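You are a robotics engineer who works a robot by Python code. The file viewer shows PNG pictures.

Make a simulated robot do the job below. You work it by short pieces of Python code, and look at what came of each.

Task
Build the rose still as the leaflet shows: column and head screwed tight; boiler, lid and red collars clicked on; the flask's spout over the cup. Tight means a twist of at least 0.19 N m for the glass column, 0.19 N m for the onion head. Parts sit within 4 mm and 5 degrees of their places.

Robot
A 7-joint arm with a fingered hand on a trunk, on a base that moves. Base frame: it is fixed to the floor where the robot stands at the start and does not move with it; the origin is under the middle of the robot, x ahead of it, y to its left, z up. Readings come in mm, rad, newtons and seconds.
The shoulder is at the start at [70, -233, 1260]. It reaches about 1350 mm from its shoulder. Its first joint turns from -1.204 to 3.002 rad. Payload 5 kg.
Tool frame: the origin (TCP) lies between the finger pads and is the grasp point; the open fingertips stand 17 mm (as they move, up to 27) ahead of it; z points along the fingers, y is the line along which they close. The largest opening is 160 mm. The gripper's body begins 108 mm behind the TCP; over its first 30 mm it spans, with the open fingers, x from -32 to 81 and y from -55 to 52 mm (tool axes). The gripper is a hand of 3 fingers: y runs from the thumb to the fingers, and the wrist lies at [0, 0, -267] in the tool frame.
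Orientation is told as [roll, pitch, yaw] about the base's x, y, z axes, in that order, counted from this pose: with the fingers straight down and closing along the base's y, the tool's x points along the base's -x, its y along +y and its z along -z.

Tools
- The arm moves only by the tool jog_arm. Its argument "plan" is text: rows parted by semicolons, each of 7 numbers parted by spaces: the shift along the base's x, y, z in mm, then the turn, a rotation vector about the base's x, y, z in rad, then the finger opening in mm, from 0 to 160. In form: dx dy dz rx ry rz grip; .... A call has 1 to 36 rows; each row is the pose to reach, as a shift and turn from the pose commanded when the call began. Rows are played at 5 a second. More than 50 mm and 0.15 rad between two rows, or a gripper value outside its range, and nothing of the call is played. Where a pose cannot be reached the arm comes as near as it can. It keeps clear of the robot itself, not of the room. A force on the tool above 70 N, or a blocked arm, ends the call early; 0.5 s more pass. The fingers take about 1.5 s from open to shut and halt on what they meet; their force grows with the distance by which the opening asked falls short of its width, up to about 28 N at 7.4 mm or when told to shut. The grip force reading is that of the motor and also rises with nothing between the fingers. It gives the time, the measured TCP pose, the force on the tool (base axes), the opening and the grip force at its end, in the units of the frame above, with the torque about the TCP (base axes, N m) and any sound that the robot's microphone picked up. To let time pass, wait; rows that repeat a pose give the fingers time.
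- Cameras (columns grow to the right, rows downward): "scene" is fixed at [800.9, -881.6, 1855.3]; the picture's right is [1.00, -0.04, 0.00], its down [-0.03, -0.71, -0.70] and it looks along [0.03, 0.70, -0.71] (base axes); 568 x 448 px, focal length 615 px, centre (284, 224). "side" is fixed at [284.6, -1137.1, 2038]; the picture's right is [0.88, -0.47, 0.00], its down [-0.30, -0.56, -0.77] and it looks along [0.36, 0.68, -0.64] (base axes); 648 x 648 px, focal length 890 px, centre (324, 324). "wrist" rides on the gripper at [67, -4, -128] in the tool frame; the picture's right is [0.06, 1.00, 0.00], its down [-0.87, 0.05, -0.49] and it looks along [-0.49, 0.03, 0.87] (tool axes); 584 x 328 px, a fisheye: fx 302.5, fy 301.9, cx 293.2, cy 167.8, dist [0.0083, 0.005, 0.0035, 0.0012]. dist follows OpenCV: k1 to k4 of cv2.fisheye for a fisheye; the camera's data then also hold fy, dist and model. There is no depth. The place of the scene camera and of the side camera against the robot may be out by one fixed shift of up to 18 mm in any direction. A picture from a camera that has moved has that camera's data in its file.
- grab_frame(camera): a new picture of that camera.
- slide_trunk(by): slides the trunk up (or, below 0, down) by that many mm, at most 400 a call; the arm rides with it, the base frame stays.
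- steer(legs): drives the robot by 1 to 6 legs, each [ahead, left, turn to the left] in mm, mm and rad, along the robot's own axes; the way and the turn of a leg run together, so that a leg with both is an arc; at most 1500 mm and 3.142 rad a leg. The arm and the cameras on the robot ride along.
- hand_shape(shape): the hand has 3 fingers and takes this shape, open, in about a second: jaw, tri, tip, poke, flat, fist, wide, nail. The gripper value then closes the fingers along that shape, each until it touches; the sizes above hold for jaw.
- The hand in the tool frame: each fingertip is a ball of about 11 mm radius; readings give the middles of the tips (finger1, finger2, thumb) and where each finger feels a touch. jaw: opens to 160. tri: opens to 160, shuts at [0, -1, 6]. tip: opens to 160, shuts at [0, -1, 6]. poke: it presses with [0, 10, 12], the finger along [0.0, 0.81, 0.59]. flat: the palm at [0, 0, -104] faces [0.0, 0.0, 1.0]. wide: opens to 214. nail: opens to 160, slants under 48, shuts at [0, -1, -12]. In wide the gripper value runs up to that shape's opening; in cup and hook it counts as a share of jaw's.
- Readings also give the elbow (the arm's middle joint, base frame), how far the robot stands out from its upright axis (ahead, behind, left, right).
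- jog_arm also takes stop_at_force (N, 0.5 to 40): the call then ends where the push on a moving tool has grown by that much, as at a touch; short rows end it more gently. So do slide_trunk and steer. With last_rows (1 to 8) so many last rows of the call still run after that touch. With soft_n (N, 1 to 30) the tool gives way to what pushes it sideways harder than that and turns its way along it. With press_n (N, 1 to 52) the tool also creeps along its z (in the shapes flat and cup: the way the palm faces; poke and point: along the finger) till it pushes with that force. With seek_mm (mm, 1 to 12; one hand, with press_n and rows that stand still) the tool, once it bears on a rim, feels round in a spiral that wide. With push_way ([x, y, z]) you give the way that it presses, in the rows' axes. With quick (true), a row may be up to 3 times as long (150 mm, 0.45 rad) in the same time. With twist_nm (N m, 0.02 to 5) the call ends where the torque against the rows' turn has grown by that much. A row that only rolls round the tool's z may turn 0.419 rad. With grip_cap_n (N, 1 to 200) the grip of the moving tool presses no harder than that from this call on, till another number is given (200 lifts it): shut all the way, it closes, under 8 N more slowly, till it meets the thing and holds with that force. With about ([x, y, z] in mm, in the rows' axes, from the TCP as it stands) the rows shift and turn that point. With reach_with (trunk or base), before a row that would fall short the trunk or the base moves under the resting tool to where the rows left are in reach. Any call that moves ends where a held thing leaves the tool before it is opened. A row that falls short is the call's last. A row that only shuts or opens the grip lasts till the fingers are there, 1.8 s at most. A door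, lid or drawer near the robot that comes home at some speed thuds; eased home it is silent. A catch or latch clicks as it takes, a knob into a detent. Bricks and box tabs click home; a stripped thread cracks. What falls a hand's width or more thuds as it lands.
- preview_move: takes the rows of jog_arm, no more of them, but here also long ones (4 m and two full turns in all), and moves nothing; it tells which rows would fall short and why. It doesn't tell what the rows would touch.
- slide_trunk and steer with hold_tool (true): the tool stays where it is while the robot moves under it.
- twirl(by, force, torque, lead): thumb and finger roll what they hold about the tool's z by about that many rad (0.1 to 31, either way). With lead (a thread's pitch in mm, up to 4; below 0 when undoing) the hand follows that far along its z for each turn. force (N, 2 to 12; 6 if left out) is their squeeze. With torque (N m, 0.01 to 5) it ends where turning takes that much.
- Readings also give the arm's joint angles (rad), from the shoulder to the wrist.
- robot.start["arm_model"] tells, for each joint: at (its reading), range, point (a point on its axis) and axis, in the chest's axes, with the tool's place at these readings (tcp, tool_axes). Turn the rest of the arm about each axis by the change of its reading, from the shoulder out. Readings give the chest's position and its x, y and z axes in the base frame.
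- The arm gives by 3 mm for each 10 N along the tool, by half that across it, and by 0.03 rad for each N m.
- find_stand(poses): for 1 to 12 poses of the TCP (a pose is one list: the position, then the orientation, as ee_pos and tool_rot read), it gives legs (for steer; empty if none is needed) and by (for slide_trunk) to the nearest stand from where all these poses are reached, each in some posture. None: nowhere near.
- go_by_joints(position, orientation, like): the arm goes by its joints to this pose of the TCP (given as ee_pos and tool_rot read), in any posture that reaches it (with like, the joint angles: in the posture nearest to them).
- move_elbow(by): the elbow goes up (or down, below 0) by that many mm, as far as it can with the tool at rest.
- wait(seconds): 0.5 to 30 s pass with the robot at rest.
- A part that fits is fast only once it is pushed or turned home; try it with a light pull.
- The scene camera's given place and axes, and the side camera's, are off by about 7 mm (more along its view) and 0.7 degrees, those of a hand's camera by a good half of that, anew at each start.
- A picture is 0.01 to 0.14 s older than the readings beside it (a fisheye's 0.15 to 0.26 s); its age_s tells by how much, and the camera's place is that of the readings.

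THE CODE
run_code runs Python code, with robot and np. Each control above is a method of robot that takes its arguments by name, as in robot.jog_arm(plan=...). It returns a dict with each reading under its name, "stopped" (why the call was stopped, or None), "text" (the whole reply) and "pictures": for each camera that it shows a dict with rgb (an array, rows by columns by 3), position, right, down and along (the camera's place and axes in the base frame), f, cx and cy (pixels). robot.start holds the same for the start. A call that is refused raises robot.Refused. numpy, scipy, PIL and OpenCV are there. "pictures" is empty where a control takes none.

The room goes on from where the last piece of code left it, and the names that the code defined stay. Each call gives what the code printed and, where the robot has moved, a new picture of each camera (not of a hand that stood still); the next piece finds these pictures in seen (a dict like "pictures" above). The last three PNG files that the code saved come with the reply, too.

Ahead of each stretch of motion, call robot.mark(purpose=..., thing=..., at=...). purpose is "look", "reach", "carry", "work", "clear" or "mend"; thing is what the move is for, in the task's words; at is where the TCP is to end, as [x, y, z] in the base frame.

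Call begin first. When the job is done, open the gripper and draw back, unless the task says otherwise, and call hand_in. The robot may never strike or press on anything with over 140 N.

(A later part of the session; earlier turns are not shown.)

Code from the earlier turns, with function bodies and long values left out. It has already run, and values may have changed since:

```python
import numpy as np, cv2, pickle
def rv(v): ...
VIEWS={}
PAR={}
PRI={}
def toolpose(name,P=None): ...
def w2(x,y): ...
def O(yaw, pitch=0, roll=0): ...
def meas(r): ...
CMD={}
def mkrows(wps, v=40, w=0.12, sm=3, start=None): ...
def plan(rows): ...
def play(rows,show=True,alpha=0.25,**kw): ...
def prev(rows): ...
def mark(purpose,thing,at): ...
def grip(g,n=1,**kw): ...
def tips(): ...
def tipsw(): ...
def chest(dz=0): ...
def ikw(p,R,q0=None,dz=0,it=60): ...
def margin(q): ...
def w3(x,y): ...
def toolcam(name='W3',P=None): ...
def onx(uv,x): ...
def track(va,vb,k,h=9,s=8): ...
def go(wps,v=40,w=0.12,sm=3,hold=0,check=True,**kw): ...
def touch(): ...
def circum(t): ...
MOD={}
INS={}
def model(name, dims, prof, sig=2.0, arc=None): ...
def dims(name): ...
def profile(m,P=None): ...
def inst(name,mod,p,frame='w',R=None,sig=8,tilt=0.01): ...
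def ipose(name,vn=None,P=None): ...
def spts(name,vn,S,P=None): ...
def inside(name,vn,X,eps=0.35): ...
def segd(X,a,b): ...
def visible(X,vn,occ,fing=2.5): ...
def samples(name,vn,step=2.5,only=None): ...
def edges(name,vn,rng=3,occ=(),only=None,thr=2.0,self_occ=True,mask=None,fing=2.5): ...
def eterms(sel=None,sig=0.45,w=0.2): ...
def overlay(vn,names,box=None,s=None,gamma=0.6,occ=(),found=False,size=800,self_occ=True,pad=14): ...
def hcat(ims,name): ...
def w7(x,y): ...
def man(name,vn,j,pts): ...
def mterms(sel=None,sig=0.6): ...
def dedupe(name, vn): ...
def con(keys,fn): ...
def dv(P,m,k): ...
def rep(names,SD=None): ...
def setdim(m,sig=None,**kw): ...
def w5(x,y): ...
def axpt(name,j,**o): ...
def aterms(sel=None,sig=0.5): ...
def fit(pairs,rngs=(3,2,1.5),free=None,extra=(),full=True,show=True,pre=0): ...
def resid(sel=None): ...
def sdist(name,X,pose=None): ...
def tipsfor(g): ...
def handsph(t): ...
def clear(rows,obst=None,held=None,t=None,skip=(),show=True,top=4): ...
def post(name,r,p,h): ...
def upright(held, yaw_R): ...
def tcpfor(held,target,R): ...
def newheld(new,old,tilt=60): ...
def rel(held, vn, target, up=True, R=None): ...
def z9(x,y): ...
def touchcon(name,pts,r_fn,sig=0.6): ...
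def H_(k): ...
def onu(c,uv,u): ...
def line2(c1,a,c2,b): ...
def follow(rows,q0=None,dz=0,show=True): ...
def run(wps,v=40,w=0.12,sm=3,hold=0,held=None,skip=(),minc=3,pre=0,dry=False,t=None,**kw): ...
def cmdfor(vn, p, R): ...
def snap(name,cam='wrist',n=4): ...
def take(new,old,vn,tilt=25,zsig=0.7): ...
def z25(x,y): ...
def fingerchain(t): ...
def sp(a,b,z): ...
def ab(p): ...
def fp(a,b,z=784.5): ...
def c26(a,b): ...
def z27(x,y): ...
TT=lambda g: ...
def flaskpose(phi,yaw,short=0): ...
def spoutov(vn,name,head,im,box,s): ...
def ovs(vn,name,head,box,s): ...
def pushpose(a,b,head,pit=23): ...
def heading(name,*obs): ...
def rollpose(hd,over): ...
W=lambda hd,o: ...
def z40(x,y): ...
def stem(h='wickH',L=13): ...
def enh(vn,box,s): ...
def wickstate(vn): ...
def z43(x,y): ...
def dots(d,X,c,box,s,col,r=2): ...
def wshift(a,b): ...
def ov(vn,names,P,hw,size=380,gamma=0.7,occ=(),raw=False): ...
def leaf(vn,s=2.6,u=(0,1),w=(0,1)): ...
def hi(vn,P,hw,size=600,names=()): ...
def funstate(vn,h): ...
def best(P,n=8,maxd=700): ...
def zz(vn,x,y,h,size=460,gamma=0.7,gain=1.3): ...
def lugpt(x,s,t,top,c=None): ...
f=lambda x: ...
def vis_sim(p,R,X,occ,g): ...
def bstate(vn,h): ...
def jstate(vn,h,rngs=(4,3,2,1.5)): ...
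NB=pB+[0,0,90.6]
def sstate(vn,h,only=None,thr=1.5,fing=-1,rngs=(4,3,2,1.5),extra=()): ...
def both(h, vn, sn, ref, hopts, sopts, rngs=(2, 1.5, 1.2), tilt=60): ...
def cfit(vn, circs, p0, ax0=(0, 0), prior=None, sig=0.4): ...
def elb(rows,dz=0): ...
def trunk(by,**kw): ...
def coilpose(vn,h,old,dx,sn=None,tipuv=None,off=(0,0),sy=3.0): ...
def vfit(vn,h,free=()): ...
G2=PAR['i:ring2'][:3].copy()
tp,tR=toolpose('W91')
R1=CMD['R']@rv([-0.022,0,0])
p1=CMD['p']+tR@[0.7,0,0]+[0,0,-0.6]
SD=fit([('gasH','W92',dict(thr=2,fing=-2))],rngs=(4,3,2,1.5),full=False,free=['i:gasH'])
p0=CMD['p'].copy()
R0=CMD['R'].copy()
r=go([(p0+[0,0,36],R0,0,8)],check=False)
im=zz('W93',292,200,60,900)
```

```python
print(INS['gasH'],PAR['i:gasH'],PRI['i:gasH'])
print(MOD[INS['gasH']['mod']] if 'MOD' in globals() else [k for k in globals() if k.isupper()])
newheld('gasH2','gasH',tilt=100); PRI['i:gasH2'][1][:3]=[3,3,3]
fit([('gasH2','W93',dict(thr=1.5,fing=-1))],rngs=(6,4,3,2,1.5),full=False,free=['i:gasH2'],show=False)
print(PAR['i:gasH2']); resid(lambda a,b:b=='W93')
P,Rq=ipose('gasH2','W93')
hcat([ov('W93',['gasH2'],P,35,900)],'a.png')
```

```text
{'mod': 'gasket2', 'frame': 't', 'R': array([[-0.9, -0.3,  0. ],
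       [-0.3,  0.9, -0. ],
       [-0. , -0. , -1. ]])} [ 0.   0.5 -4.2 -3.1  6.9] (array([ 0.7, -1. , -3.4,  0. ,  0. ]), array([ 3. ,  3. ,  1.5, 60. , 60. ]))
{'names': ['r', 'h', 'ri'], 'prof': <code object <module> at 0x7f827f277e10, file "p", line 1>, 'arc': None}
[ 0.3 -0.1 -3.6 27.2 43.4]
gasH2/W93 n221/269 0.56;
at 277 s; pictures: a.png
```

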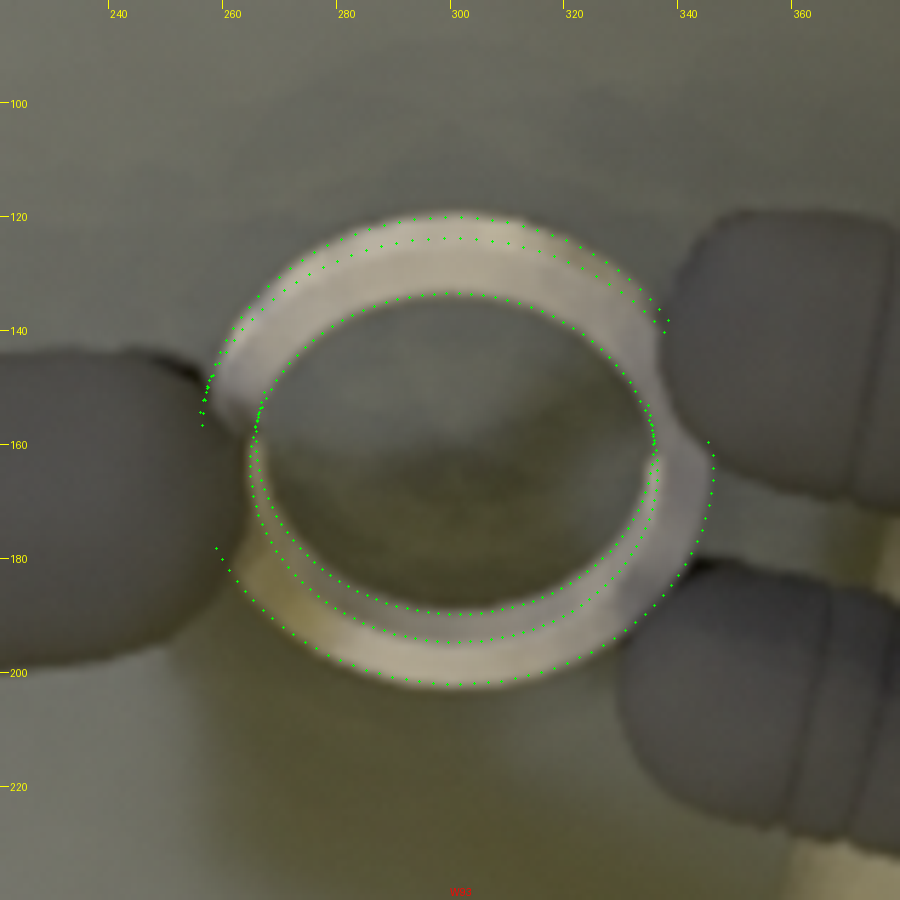

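```python
im=leaf('S16',3.2)
print(type(im), getattr(im,'size',None), getattr(im,'shape',None))
hcat([im],'a.png')
for k in ['W86','W87','W88','W89','W90','W91','W78','W79','W80','W81','W82']:
    if k in VIEWS:
        p,R=toolpose(k); print(k,p.round(1),round(float(np.degrees(np.arctan2(-R[1,0],-R[0,0]))),1))
print({k:PAR[k] for k in PAR if k.startswith('m:') and ('gasket' in k or 'boiler' in k or 'sieve' in k)})
print([k for k in PAR if not k.startswith('v:')])
```

```text
<class 'PIL.Image.Image'> (1361, 973) None
W86 [ 867.1 -169.8 1176. ] 10.0
W87 [ 939.3 -282.8 1145.8] 10.1
W88 [ 940.3 -282.4 1030. ] 10.1
W89 [ 938.6 -282.8 1033.8] 10.0
W90 [822.8 548.8 806.3] 20.1
W91 [823.6 550.  758.2] 20.0
W78 [ 908.5 -146.4  943.1] -12.4
W79 [ 909.3 -149.6  937.3] -12.4
W80 [ 909.1 -148.7  933.6] -12.3
W81 [ 909.2 -150.2  931.5] -12.3
W82 [ 908.3 -150.7  932. ] -12.4
{}
['hand', 'side', 'scene', 'p:mat near L', 'p:mat near R', 'p:mat far L', 'p:ring1', 'p:ring2', 'p:cup top', 'p:burner', 'p:wick', 'p:sieve', 'p:basket', 'p:collar1', 'p:collar2', 'p:column', 'p:boiler', 'p:coil', 'p:flask', 'p:funnel', 'p:lid', 'p:jar', 'p:head', 'p:thermo', 'p:socket', 'p:plate NL', 'p:plate FR', 'p:cup ring', 'p:post top', 'p:post foot', 'p:jar ring', 'p:boiler ring', 'p:C end1', 'p:C end2', 'p:leg NR', 'p:leg FL', 'p:notch a', 'p:leaf TL', 'p:leaf BL', 'p:leaf BR', 'p:table NL', 'p:table FL', 'p:mat far R', 'p:leaf TR', 'd:cup', 'd:cupring', 'd:holder', 'd:tripod', 'd:burnring', 'd:cring', 'i:cupring', 'i:holder', 'i:tripod', 'i:burnring', 'i:cring', 'i:cup0', 'i:cupH', 'zplate', 'zmat', 'd:post', 'i:post', 'i:cupH2', 'i:cupH3', 'i:cup', 'd:burner', 'i:burner0', 'd:boiler', 'i:boiler0', 'd:flask', 'i:flask0', 'd:o_coil', 'i:o_coil', 'd:o_column', 'i:o_column', 'd:o_jar', 'i:o_jar', 'd:o_lid',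 'i:o_lid', 'd:o_head', 'i:o_head', 'd:o_thermo', 'i:o_thermo', 'd:o_funnel', 'i:o_funnel', 'd:o_basket', 'i:o_basket', 'd:o_sieve', 'i:o_sieve', 'd:o_wick', 'i:o_wick', 'd:o_collar1', 'i:o_collar1', 'd:o_collar2', 'i:o_collar2', 'd:o_ring1', 'i:o_ring1', 'd:o_ring2', 'i:o_ring2', 'p:pipeA', 'p:pipeB', 'p:spout tip', 'p:spout top', 'p:spout foot', 'd:o_pipe0', 'i:o_pipe0', 'd:o_pipe1', 'i:o_pipe1', 'd:o_pipe2', 'i:o_pipe2', 'd:o_pipe3', 'i:o_pipe3', 'd:o_pipe4', 'i:o_pipe4', 'd:o_pipe5', 'i:o_pipe5', 'd:o_pipe6', 'i:o_pipe6', 'd:o_pipe7', 'i:o_pipe7', 'i:burnerH', 'i:burner1', 'i:burnerH2', 'i:burnerH3', 'i:burnerH4', 'i:burnerH5', 'i:burner', 'i:burner2', 'd:leg0', 'i:leg0', 'd:leg1', 'i:leg1', 'd:leg2', 'i:leg2', 'd:leg3', 'i:leg3', 'i:burner3', 'd:spout', 'i:spout', 'd:spout2', 'i:spout2', 'i:flaskH', 'i:flaskH2', 'i:flaskH3', 'i:flask1', 'i:flask', 'd:spoutF', 'i:spoutF', 'd:spoutF2', 'i:spoutF2', 'd:wickst', 'i:wick0', 'd:collar', 'i:col1', 'i:col2', 'd:gasket', 'i:ring1', 'i:ring2', 'd:gasket2', 'd:sieve', 'i:sieve0', 'd:wick', 'i:wickH', 'i:wickH2', 'i:wickH3', 'i:wickH4', 'i:wickH5', 'i:wick', 'd:fun0', 'i:fun0', 'd:funnel', 'i:fun1', 'i:funH', 'd:funholder', 'i:funholder', 'd:neck', 'i:neck', 'i:funT', 'i:funH2', 'i:funH3', 'i:funH4', 'i:funH5', 'i:funH6', 'i:funnel', 'i:boilH', 'i:boilH2', 'i:boilH3', 'i:boilH4', 'd:bneck', 'i:bneck', 'i:bneck0', 'd:jar', 'i:jar0', 'i:boiler', 'i:jarH', 'i:jarH2', 'i:jarH3', 'i:sieve1', 'i:jar', 'd:wickholder', 'i:wickholder', 'i:sieH', 'i:sieH2', 'i:sieH3', 'i:tmpW', 'i:sieH4', 'i:sieH5', 'i:sieH6', 'i:sieve', 'd:coil0', 'i:coil0', 'd:coil', 'i:coil1', 'd:coilholder', 'i:coilholder', 'i:coilH', 'i:coilH2', 'i:coilH3', 'i:coilH4', 'i:coil', 'i:gasH', 'i:gasH2']
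at 277 s; pictures: a.png
```

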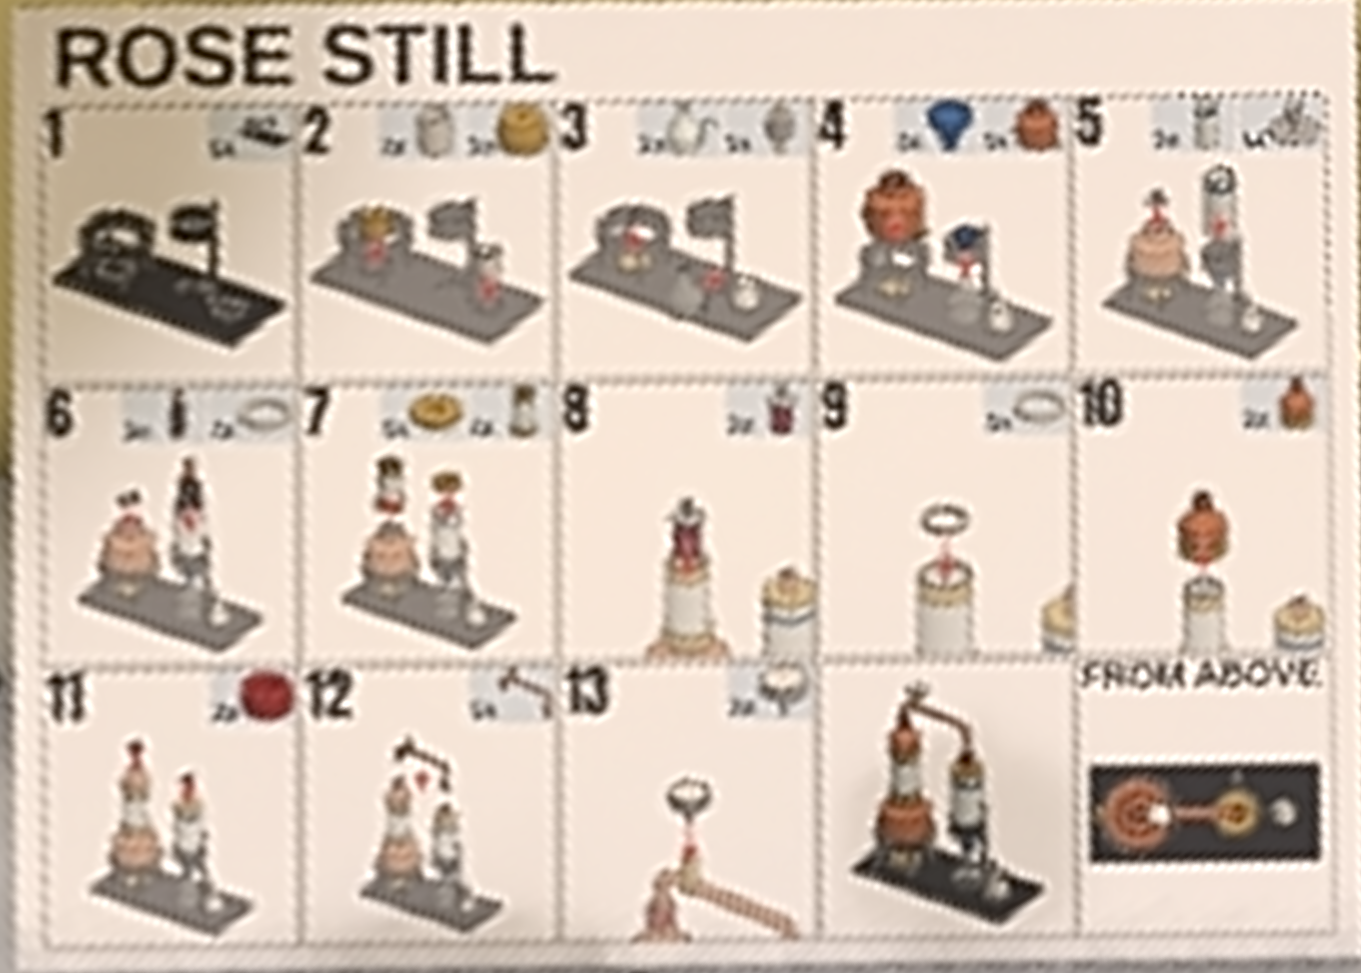

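```python
print(PAR['d:gasket2'],PAR['d:boiler'],PAR['d:bneck'],PAR['d:sieve'], ipose('sieve',None)[0] if False else PAR['i:sieve'])
Rg=upright('gasH2',O(10)) ; print(Rg.round(3))
Rg=O(10)
ph=tcpfor('gasH2',NB+[0,0,9],Rg); print(ph)
wps=[(np.array([826,520,880]),O(19),0),(np.array([850,380,945]),O(17),0),(np.array([900,-60,975]),O(11),0),(ph+[0,0,50],Rg,0),(ph,Rg,0,14)]
run(wps,hold=4,held='gasH2',skip=('sieve',),dry=True)
```

```text
[19.9  3.9 15.5] [47.5 54.5 23.3 67.  90.6 20.6] [23.3 20.6  8.  16.3 12. ] [19.8  1.8  2.9 13.7  6.5 23.6] [ 909.6 -140.3  907.7    8.1    4.6]
[[-1.  -0.2  0. ]
 [-0.2  1.  -0. ]
 [-0.  -0.  -1. ]]
[ 910.7 -140.7  918.1]
clear: [('boiler', (6.7, 'f1c', 24)), ('boiler*', (8.0, 'held', 24)), ('floor', (28.2, 'f2b', 0)), ('floor*', (33.3, 'held', 0))]
joint margin (0.29, 5, 19) err 0.0 q [ 1.3  1.1 -1.8  1.8 -1.1 -0.2  0.8] shelf (46, 6)
29 rows
at 277 s; pictures: none, as the robot has not moved
```

```python
mark('carry','first gasket',(ph-[0,0,8]).tolist())
r=run(wps,hold=4,held='gasH2',skip=('sieve',))
snap('W94','wrist')
newheld('gasH3','gasH2',tilt=60)
p,R=sstate('W94','gasH3')
hcat([ov('W94',['gasH3','boiler','sieve'],NB+[0,0,4],40,1000)],'a.png')
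```

```text
clear: [('boiler', (6.7, 'f1c', 24)), ('boiler*', (8.0, 'held', 24)), ('floor', (28.2, 'f2b', 0)), ('floor*', (33.3, 'held', 0))]
joint margin (0.29, 5, 19) err 0.0 q [ 1.3  1.1 -1.8  1.8 -1.1 -0.2  0.8] shelf (46, 6)
t 282.5 pos [911.1, -144.1, 917.5] rot [-0.004, -0.003, 0.172] F [-0.9, -1.2, -0.4] T [-0.01, -0.01, 0.02] w 28.0 gf 4.9  
    mean force: [0.13, 0.15, -0.17] | touch: [[9.2, 15.5, -2.0], [-8.1, 17.5, -2.0], [-1.5, -18.7, -2.3]] | joints allow a turn about the tool's z of: [2.094, -4.014]
    meas-cmd [ 0.4 -3.4 -0.6] [-3. -4. -3.] q [1.518, 1.094, -2.103, 1.869, -1.021, -0.197, 0.909] elbow uvz [ 543. -696. 1510.]
W94 in hand [ 0.1 -0.1 -3.4 31.2 62.2] base-neck [0.55, -1.93, 8.35] tilt [ 49.2 -39.6] [-0.3  1.1 -0.4  1.2 -0.8 -0.1]
gasH3/W94 n218/269 0.54; tripod/W94 n60/93 0.46; boiler/W94 n102/116 0.57; holder/W94 n105/119 0.46;
at 283 s; pictures: scene, wrist, side, a.png
```

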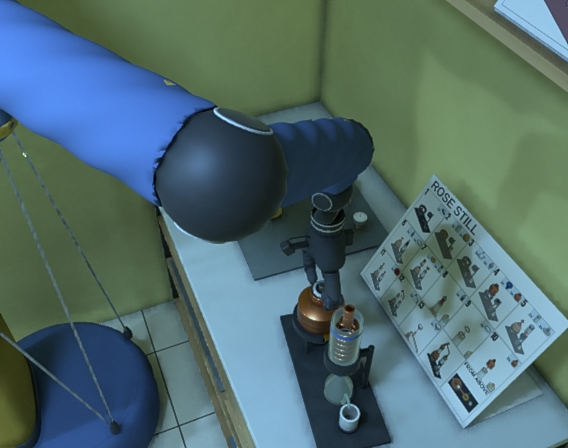

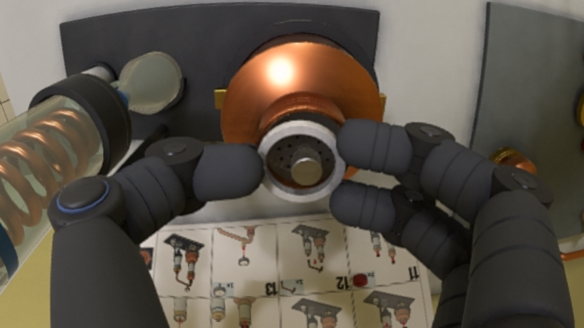

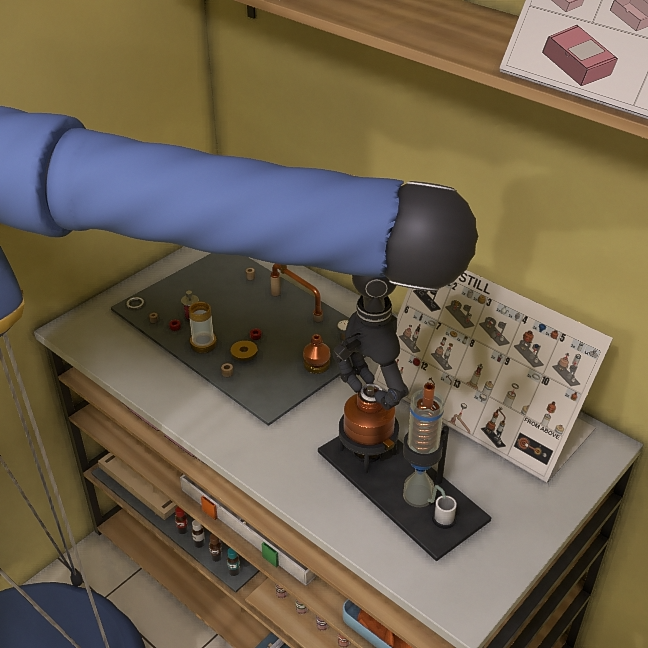

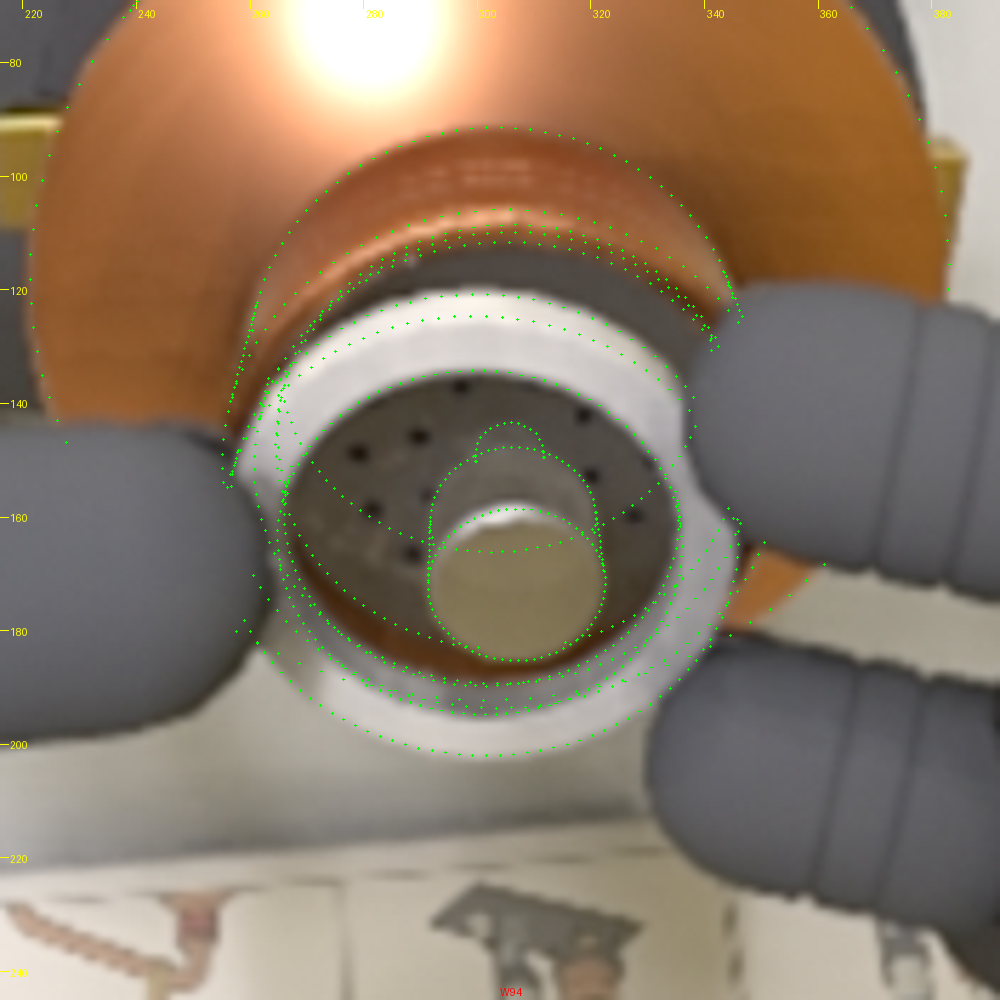

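```python
tp,tR=toolpose('W94')
tgt=tp+np.array([-0.55+0.2,1.93,0])
c,cR=cmdfor('W94',tgt,O(10))
print(c,CMD['p'])
r=go([(c+[0,0,-2],cR,0,3),(c+[0,0,-9],cR,0,2)],sm=1,check=False,stop_at_force=2)
snap('W95','wrist')
newheld('gasH4','gasH3',tilt=60)
p,R=sstate('W95','gasH4')
hcat([ov('W95',['gasH4','boiler','sieve'],NB+[0,0,2],32,800),ov('W95',[],NB+[0,0,2],32,800)],'a.png')
```

```text
[ 910.3 -138.7  918.1] [ 910.7 -140.7  918.1]
t 283.9 pos [910.9, -139.9, 914.2] rot [0.002, -0.005, 0.173] F [-0.2, -0.2, 1.2] T [0.0, -0.01, -0.01] w 27.2 gf 4.8 STOP: stopped in row 5: the force on the tool changed by as much as was asked; the commanded pose now lies on the row's line, as far along as the tool got
    touch: [[8.2, 16.1, -2.1], [-11.2, 16.6, -6.9], [-0.4, -19.1, -2.9]] | joints allow a turn about the tool's z of: [2.094, -4.014] | stopped in row 5: the force on the tool changed by as much as was asked; the commanded pose now lies on the row's line, as far along as the tool got
    meas-cmd [ 0.6 -1.2  5.1] [ 0. -8. -4.] q [1.506, 1.093, -2.1, 1.862, -1.009, -0.195, 0.904] elbow uvz [ 541. -699. 1507.]
W95 in hand [ -0.2  -0.   -3.4  67.8 -22.8] base-neck [1.26, 0.75, 3.12] tilt [-40.6 -67.9] [ 0.1  0.8 -0.6  1.5  0.7 -0.2]
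gasH4/W95 n208/269 0.39; tripod/W95 n56/91 0.50; boiler/W95 n87/101 0.65; holder/W95 n104/118 0.47;
at 284 s; pictures: scene, wrist, side, a.png
```

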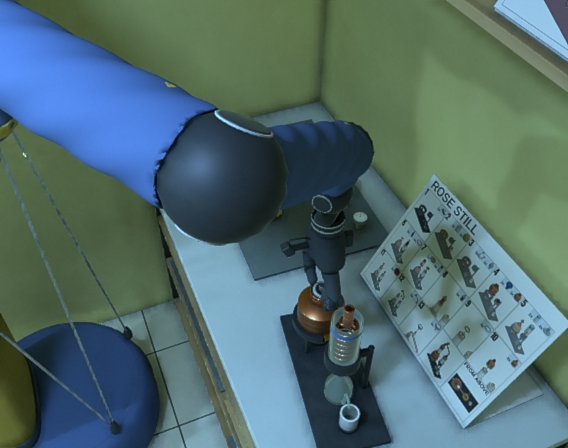

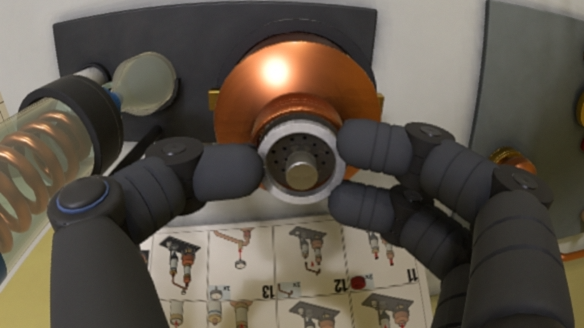

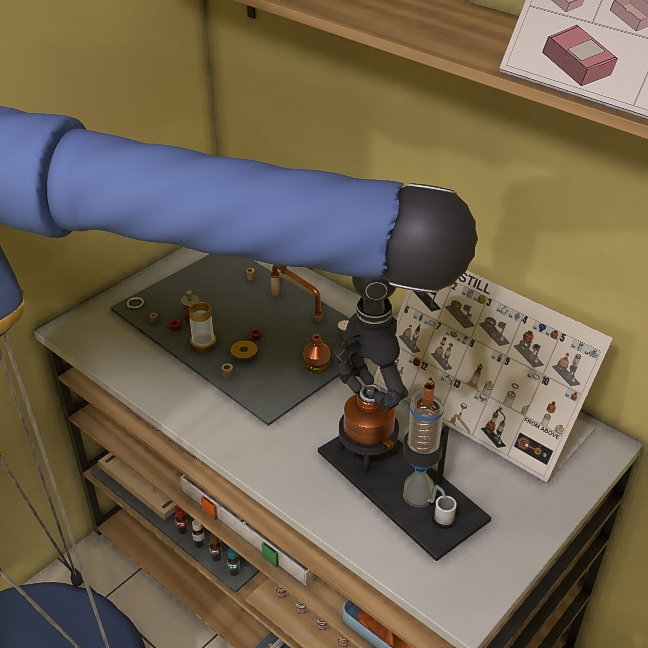

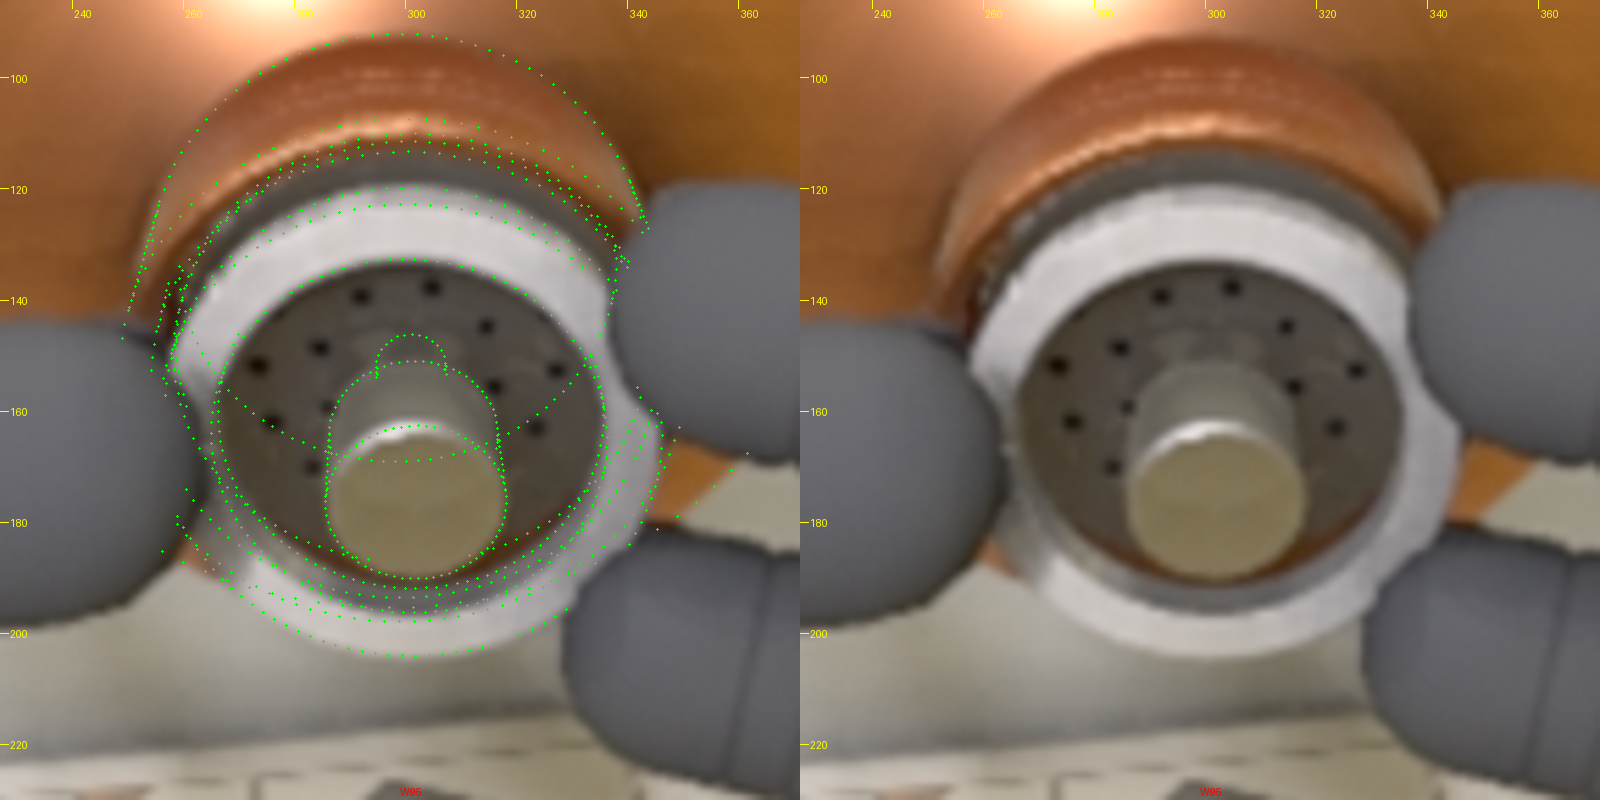

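```python
print(CMD['p'],VIEWS['W95'].get('cmd',[None])[0],toolpose('W95')[0])
c=CMD['p']+[-1.1,-0.7,0]
r=go([(c,CMD['R'],0,3)],sm=1,hold=2,check=False)
snap('W96','wrist')
newheld('gasH5','gasH4',tilt=60)
p,R=sstate('W96','gasH5')
hcat([ov('W96',['gasH5','boiler','sieve'],NB+[0,0,2],32,800),ov('W96',[],NB+[0,0,2],32,800)],'a.png')
```

```text
[ 910.9 -139.9  914.2] [ 910.9 -139.9  914.2] [ 911.5 -140.   912.4]
t 284.6 pos [910.0, -141.2, 912.8] rot [0.002, -0.005, 0.173] F [0.2, -0.3, 0.6] T [0.02, 0.01, 0.01] w 27.6 gf 3.5  
    mean force: [-0.18, 0.29, 0.0] | touch: [[8.9, 15.5, -2.0], [-10.4, 15.9, -5.7], [-0.4, -19.0, -3.6]] | joints allow a turn about the tool's z of: [2.094, -4.014]
    meas-cmd [ 0.2 -0.6 -1.4] [ 0. -0.  0.] q [1.506, 1.096, -2.098, 1.864, -1.009, -0.197, 0.904] elbow uvz [ 542. -698. 1504.]
W96 in hand [-0.3 -0.  -2.7 54.6 -4.8] base-neck [0.27, 0.22, 2.78] tilt [-21.1 -58. ] [-0.   0.1 -0.1  0.5 -1.  -0.6]
gasH5/W96 n209/267 0.40; tripod/W96 n66/93 0.53; boiler/W96 n87/105 0.80; holder/W96 n99/116 0.49;
at 285 s; pictures: scene, wrist, side, a.png
```

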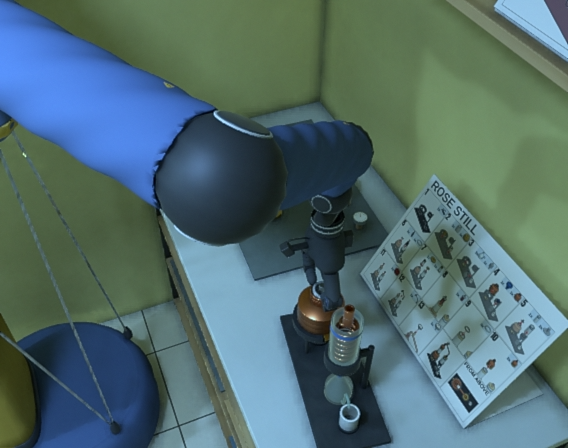

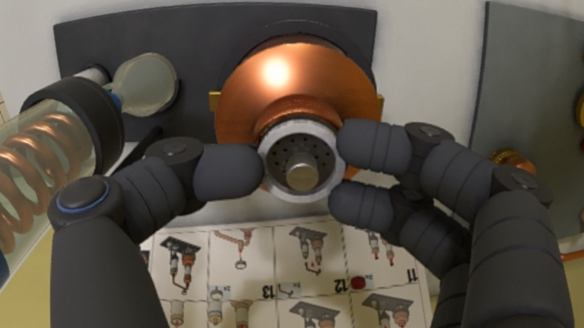

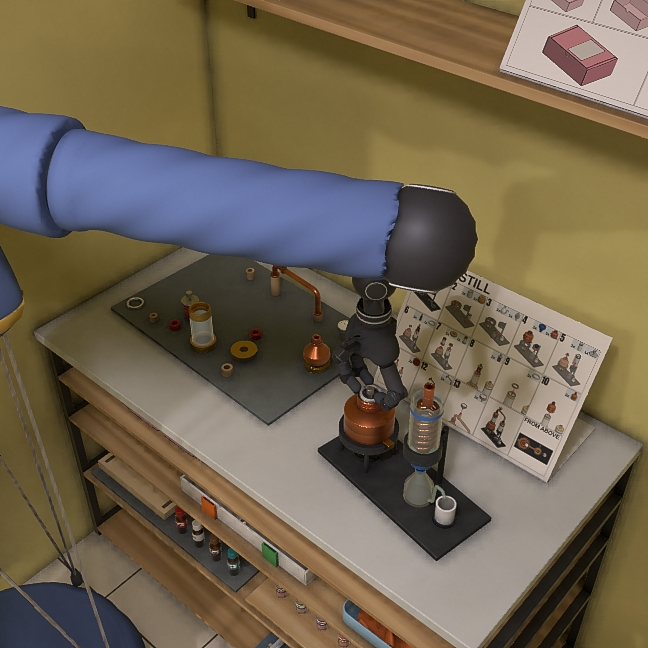

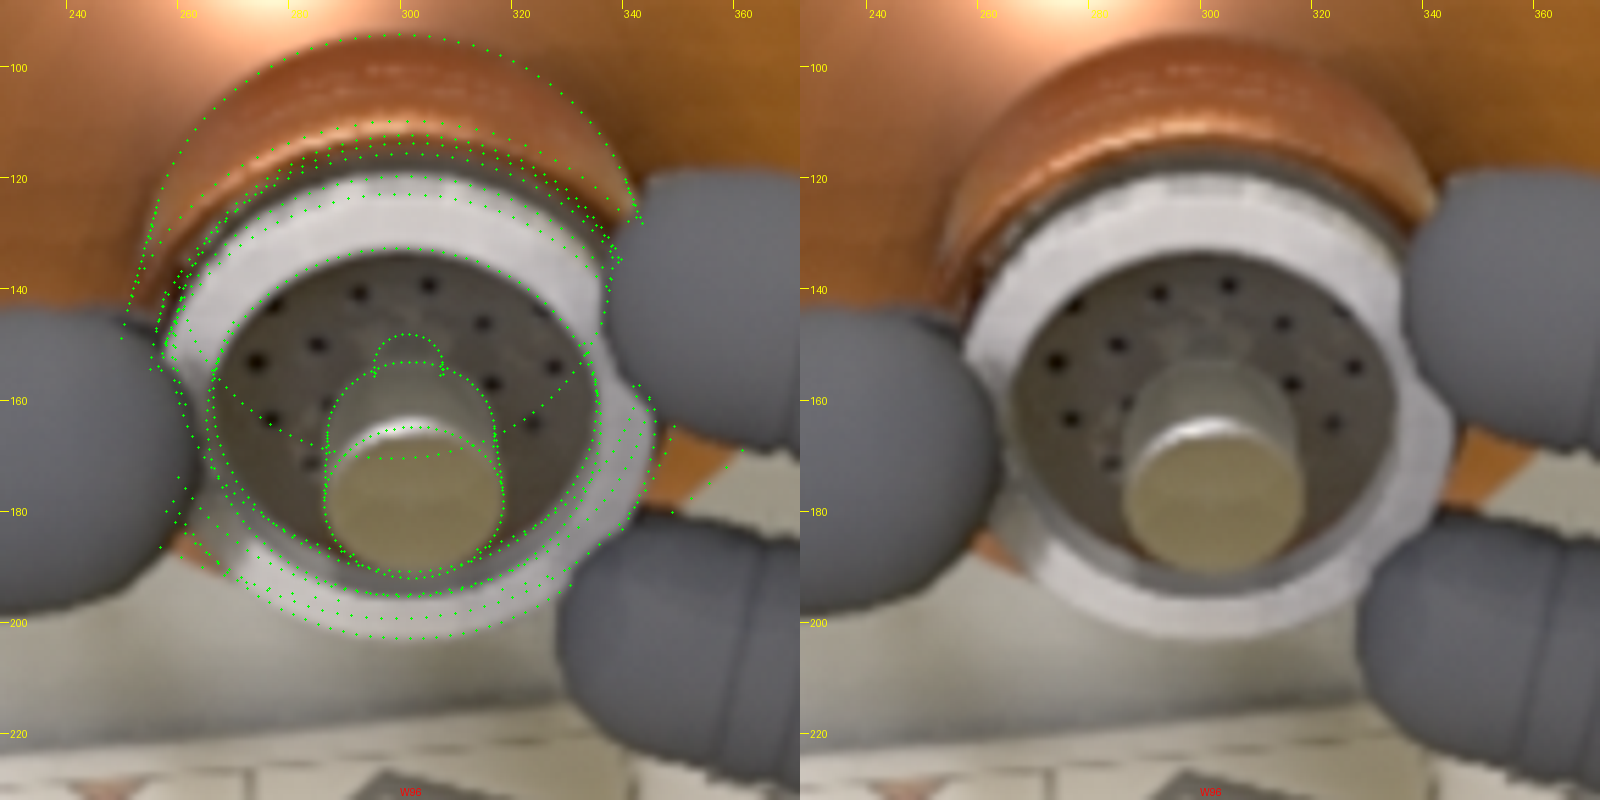

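```python
mark('clear','first gasket',CMD['p'].tolist())
r=grip(42)
snap('W97','wrist')
print(tips(),touch())
inst('gas1','gasket2',NB+[0,0,-3.5],tilt=60)
print(PRI['i:gas1'])
PRI['i:gas1'][1][:3]=[2,2,3]
hcat([ov('W97',['gas1','boiler','sieve'],NB+[0,0,2],32,800),ov('W97',[],NB+[0,0,2],32,800)],'a.png')
```

```text
t 285.8 pos [910.1, -141.1, 912.8] rot [0.002, -0.005, 0.173] F [-0.2, 0.5, 0.3] T [0.03, 0.02, -0.03] w 39.4 gf 0.0  
    mean force: [-0.13, 0.01, 0.02] | joints allow a turn about the tool's z of: [2.094, -4.014]
    meas-cmd [ 0.3 -0.5 -1.4] [ 0. -0.  0.] q [1.508, 1.094, -2.098, 1.864, -1.009, -0.195, 0.904] elbow uvz [ 542. -698. 1504.]
[[ 15.2  30.4 -12.2]
 [-13.9  32.3 -11.3]
 [  0.5 -33.4 -12.5]] []
(array([ 910.4, -140.8,  909.2,    0. ,    0. ]), array([ 8.,  8.,  8., 60., 60.]))
at 286 s; pictures: scene, wrist, side, a.png
```

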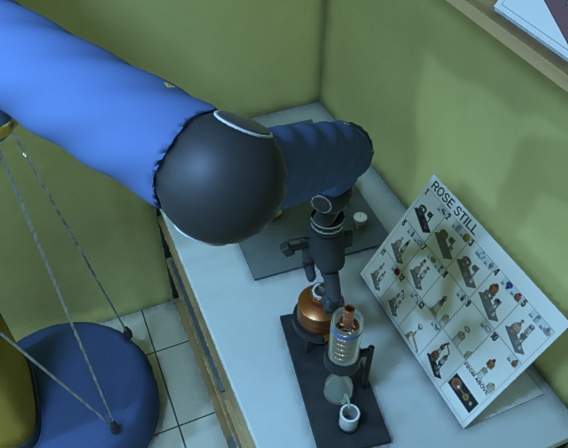

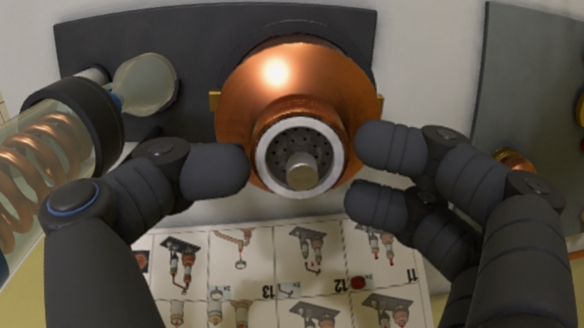

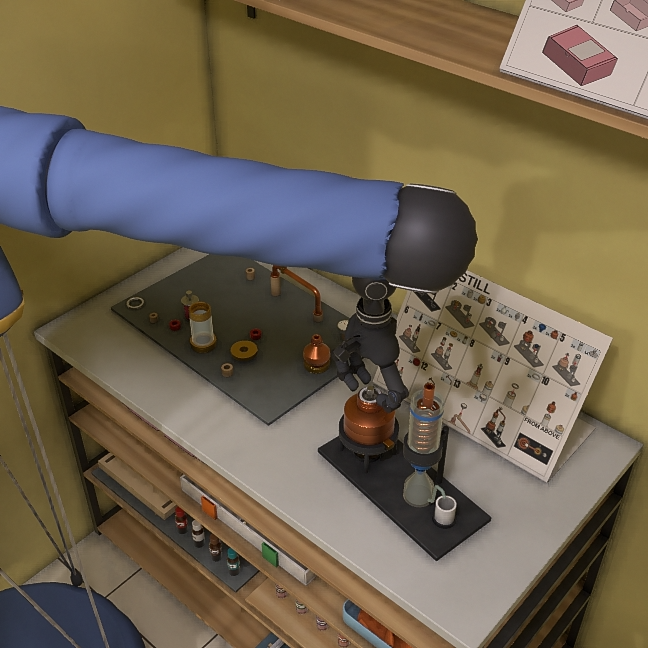

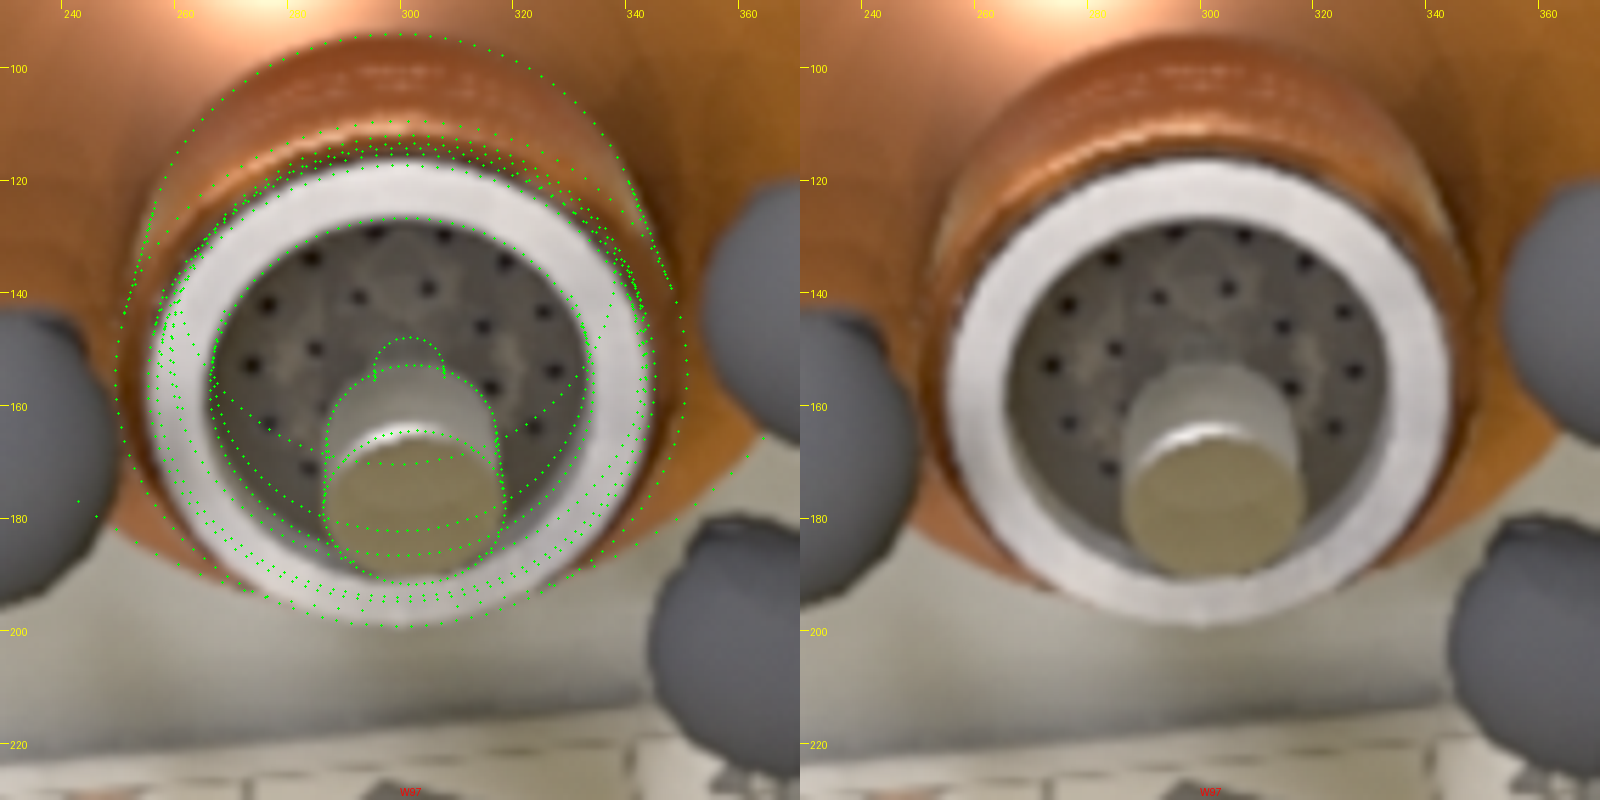

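```python
PAR['v:W97']=PAR['v:W96'].copy()
PAR['i:gas1'][:]=[NB[0]+0.5,NB[1],NB[2]-2,-80,0]; PRI['i:gas1'][1][3:]=200
fit([('gas1','W97',dict(thr=2,fing=-1,occ=['sieve','boiler'])),('tripod','W97',dict(thr=1.0,only=[1,2],occ=['boiler','jar'])),('boiler','W97',dict(thr=1.5,only=[2,4,5],occ=['gas1','jar'])),('holder','W97',dict(thr=1.0,only=[1,2],occ=['jar']))],rngs=(4,3,2,1.5),full=False,free=['i:gas1','v:W97'],show=False)
print(PAR['i:gas1']-np.r_[NB,0,0],PAR['v:W97']); resid(lambda a,b:b=='W97')
snap('S37','side',4); snap('C36','scene',4)
hcat([ov('W97',['gas1'],NB+[0,0,2],32,700),ov('S37',[],NB+[0,0,2],32,600),ov('C36',[],NB+[0,0,2],32,600)],'a.png')
```

```text
[  -0.4   -0.1   -0.3   19.5 -109.2] [-0.2  0.3  0.1 -0.2 -2.1  0.2]
gas1/W97 n212/290 0.29; tripod/W97 n64/93 0.55; boiler/W97 n149/177 0.89; holder/W97 n103/118 0.50;
at 286 s; pictures: a.png
```

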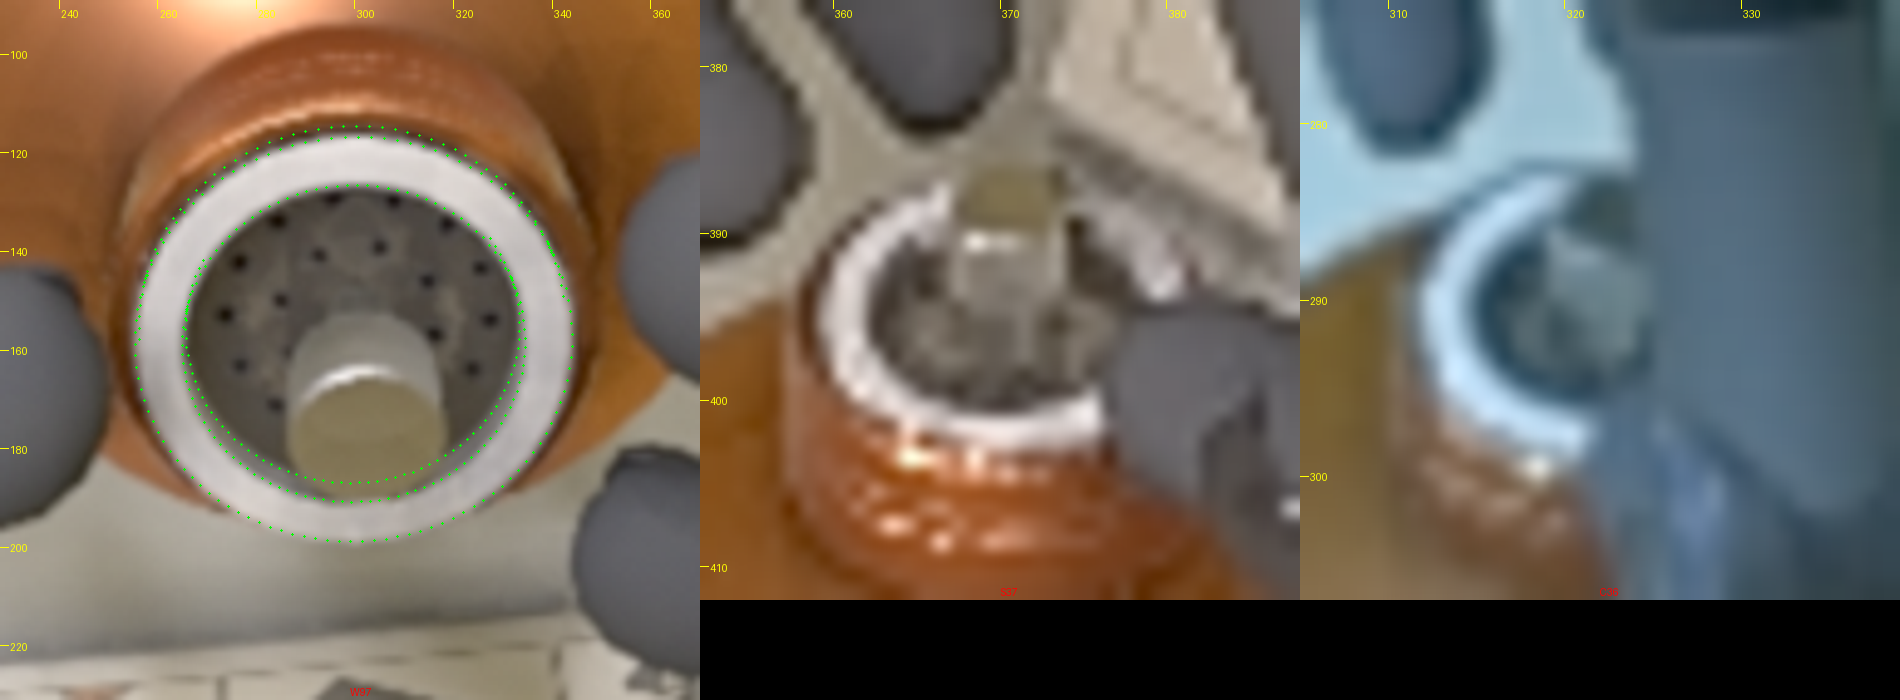

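```python
Rc=CMD['R'].copy(); tp,tR=toolpose('W97'); off=CMD['p']-tp
T=np.array([0.5,-33.4,-12.5])
def thumb_at(az,r,z):
    w=NB+np.array([r*np.cos(np.radians(az)),r*np.sin(np.radians(az)),0]); p=w-tR@T; p[2]=z; return p+off
print(off,thumb_at(-80,33.4,912.7),CMD['p'])
mark('mend','first gasket',thumb_at(10,21,912).tolist())
rows=[(thumb_at(-70,33,919),Rc,42),(thumb_at(-35,30,921),Rc,42),(thumb_at(0,27,921),Rc,42),(thumb_at(10,25.3,919),Rc,42)]
r=play(rows)
r=go([(thumb_at(10,21,911.8),Rc,42,2.5)],sm=1,check=False,stop_at_force=3)
snap('W98','wrist')
print(tips(),touch())
hcat([ov('W98',['gas1'],NB+[0,0,2],40,800),ov('W98',[],NB+[0,0,2],40,800)],'a.png')
```

```text
[-0.4 -0.2  1.2] [ 910.5 -140.9  913.9] [ 909.8 -140.6  914.2]
t 287.0 pos [930.3, -105.3, 919.4] rot [-0.002, -0.003, 0.174] F [0.3, 0.2, -0.1] T [0.01, 0.02, -0.05] w 39.4 gf 0.1  
    joints allow a turn about the tool's z of: [2.094, -4.014]
    meas-cmd [ 0.7 -1.7 -0.8] [-4.  1.  1.] q [1.503, 1.026, -2.068, 1.824, -1.038, -0.176, 0.942] elbow uvz [ 575. -680. 1504.]
t 288.3 pos [924.9, -105.3, 912.6] rot [-0.002, -0.003, 0.174] F [0.7, -0.4, 0.8] T [-0.08, 0.01, -0.03] w 39.9 gf 0.1  
    touch: [-, -, [0.3, -30.8, -0.9]] | joints allow a turn about the tool's z of: [2.094, -4.014]
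    meas-cmd [-0.5 -0.9 -0.4] [-4.  1.  1.] q [1.491, 1.026, -2.068, 1.827, -1.03, -0.185, 0.942] elbow uvz [ 575. -679. 1498.]
[[ 15.2  30.4 -12.2]
 [-13.9  32.3 -11.3]
 [  0.5 -33.4 -12.5]] ['touch: [-, -, [0.3, -30.8, -0.9]]']
at 288 s; pictures: scene, wrist, side, a.png
```

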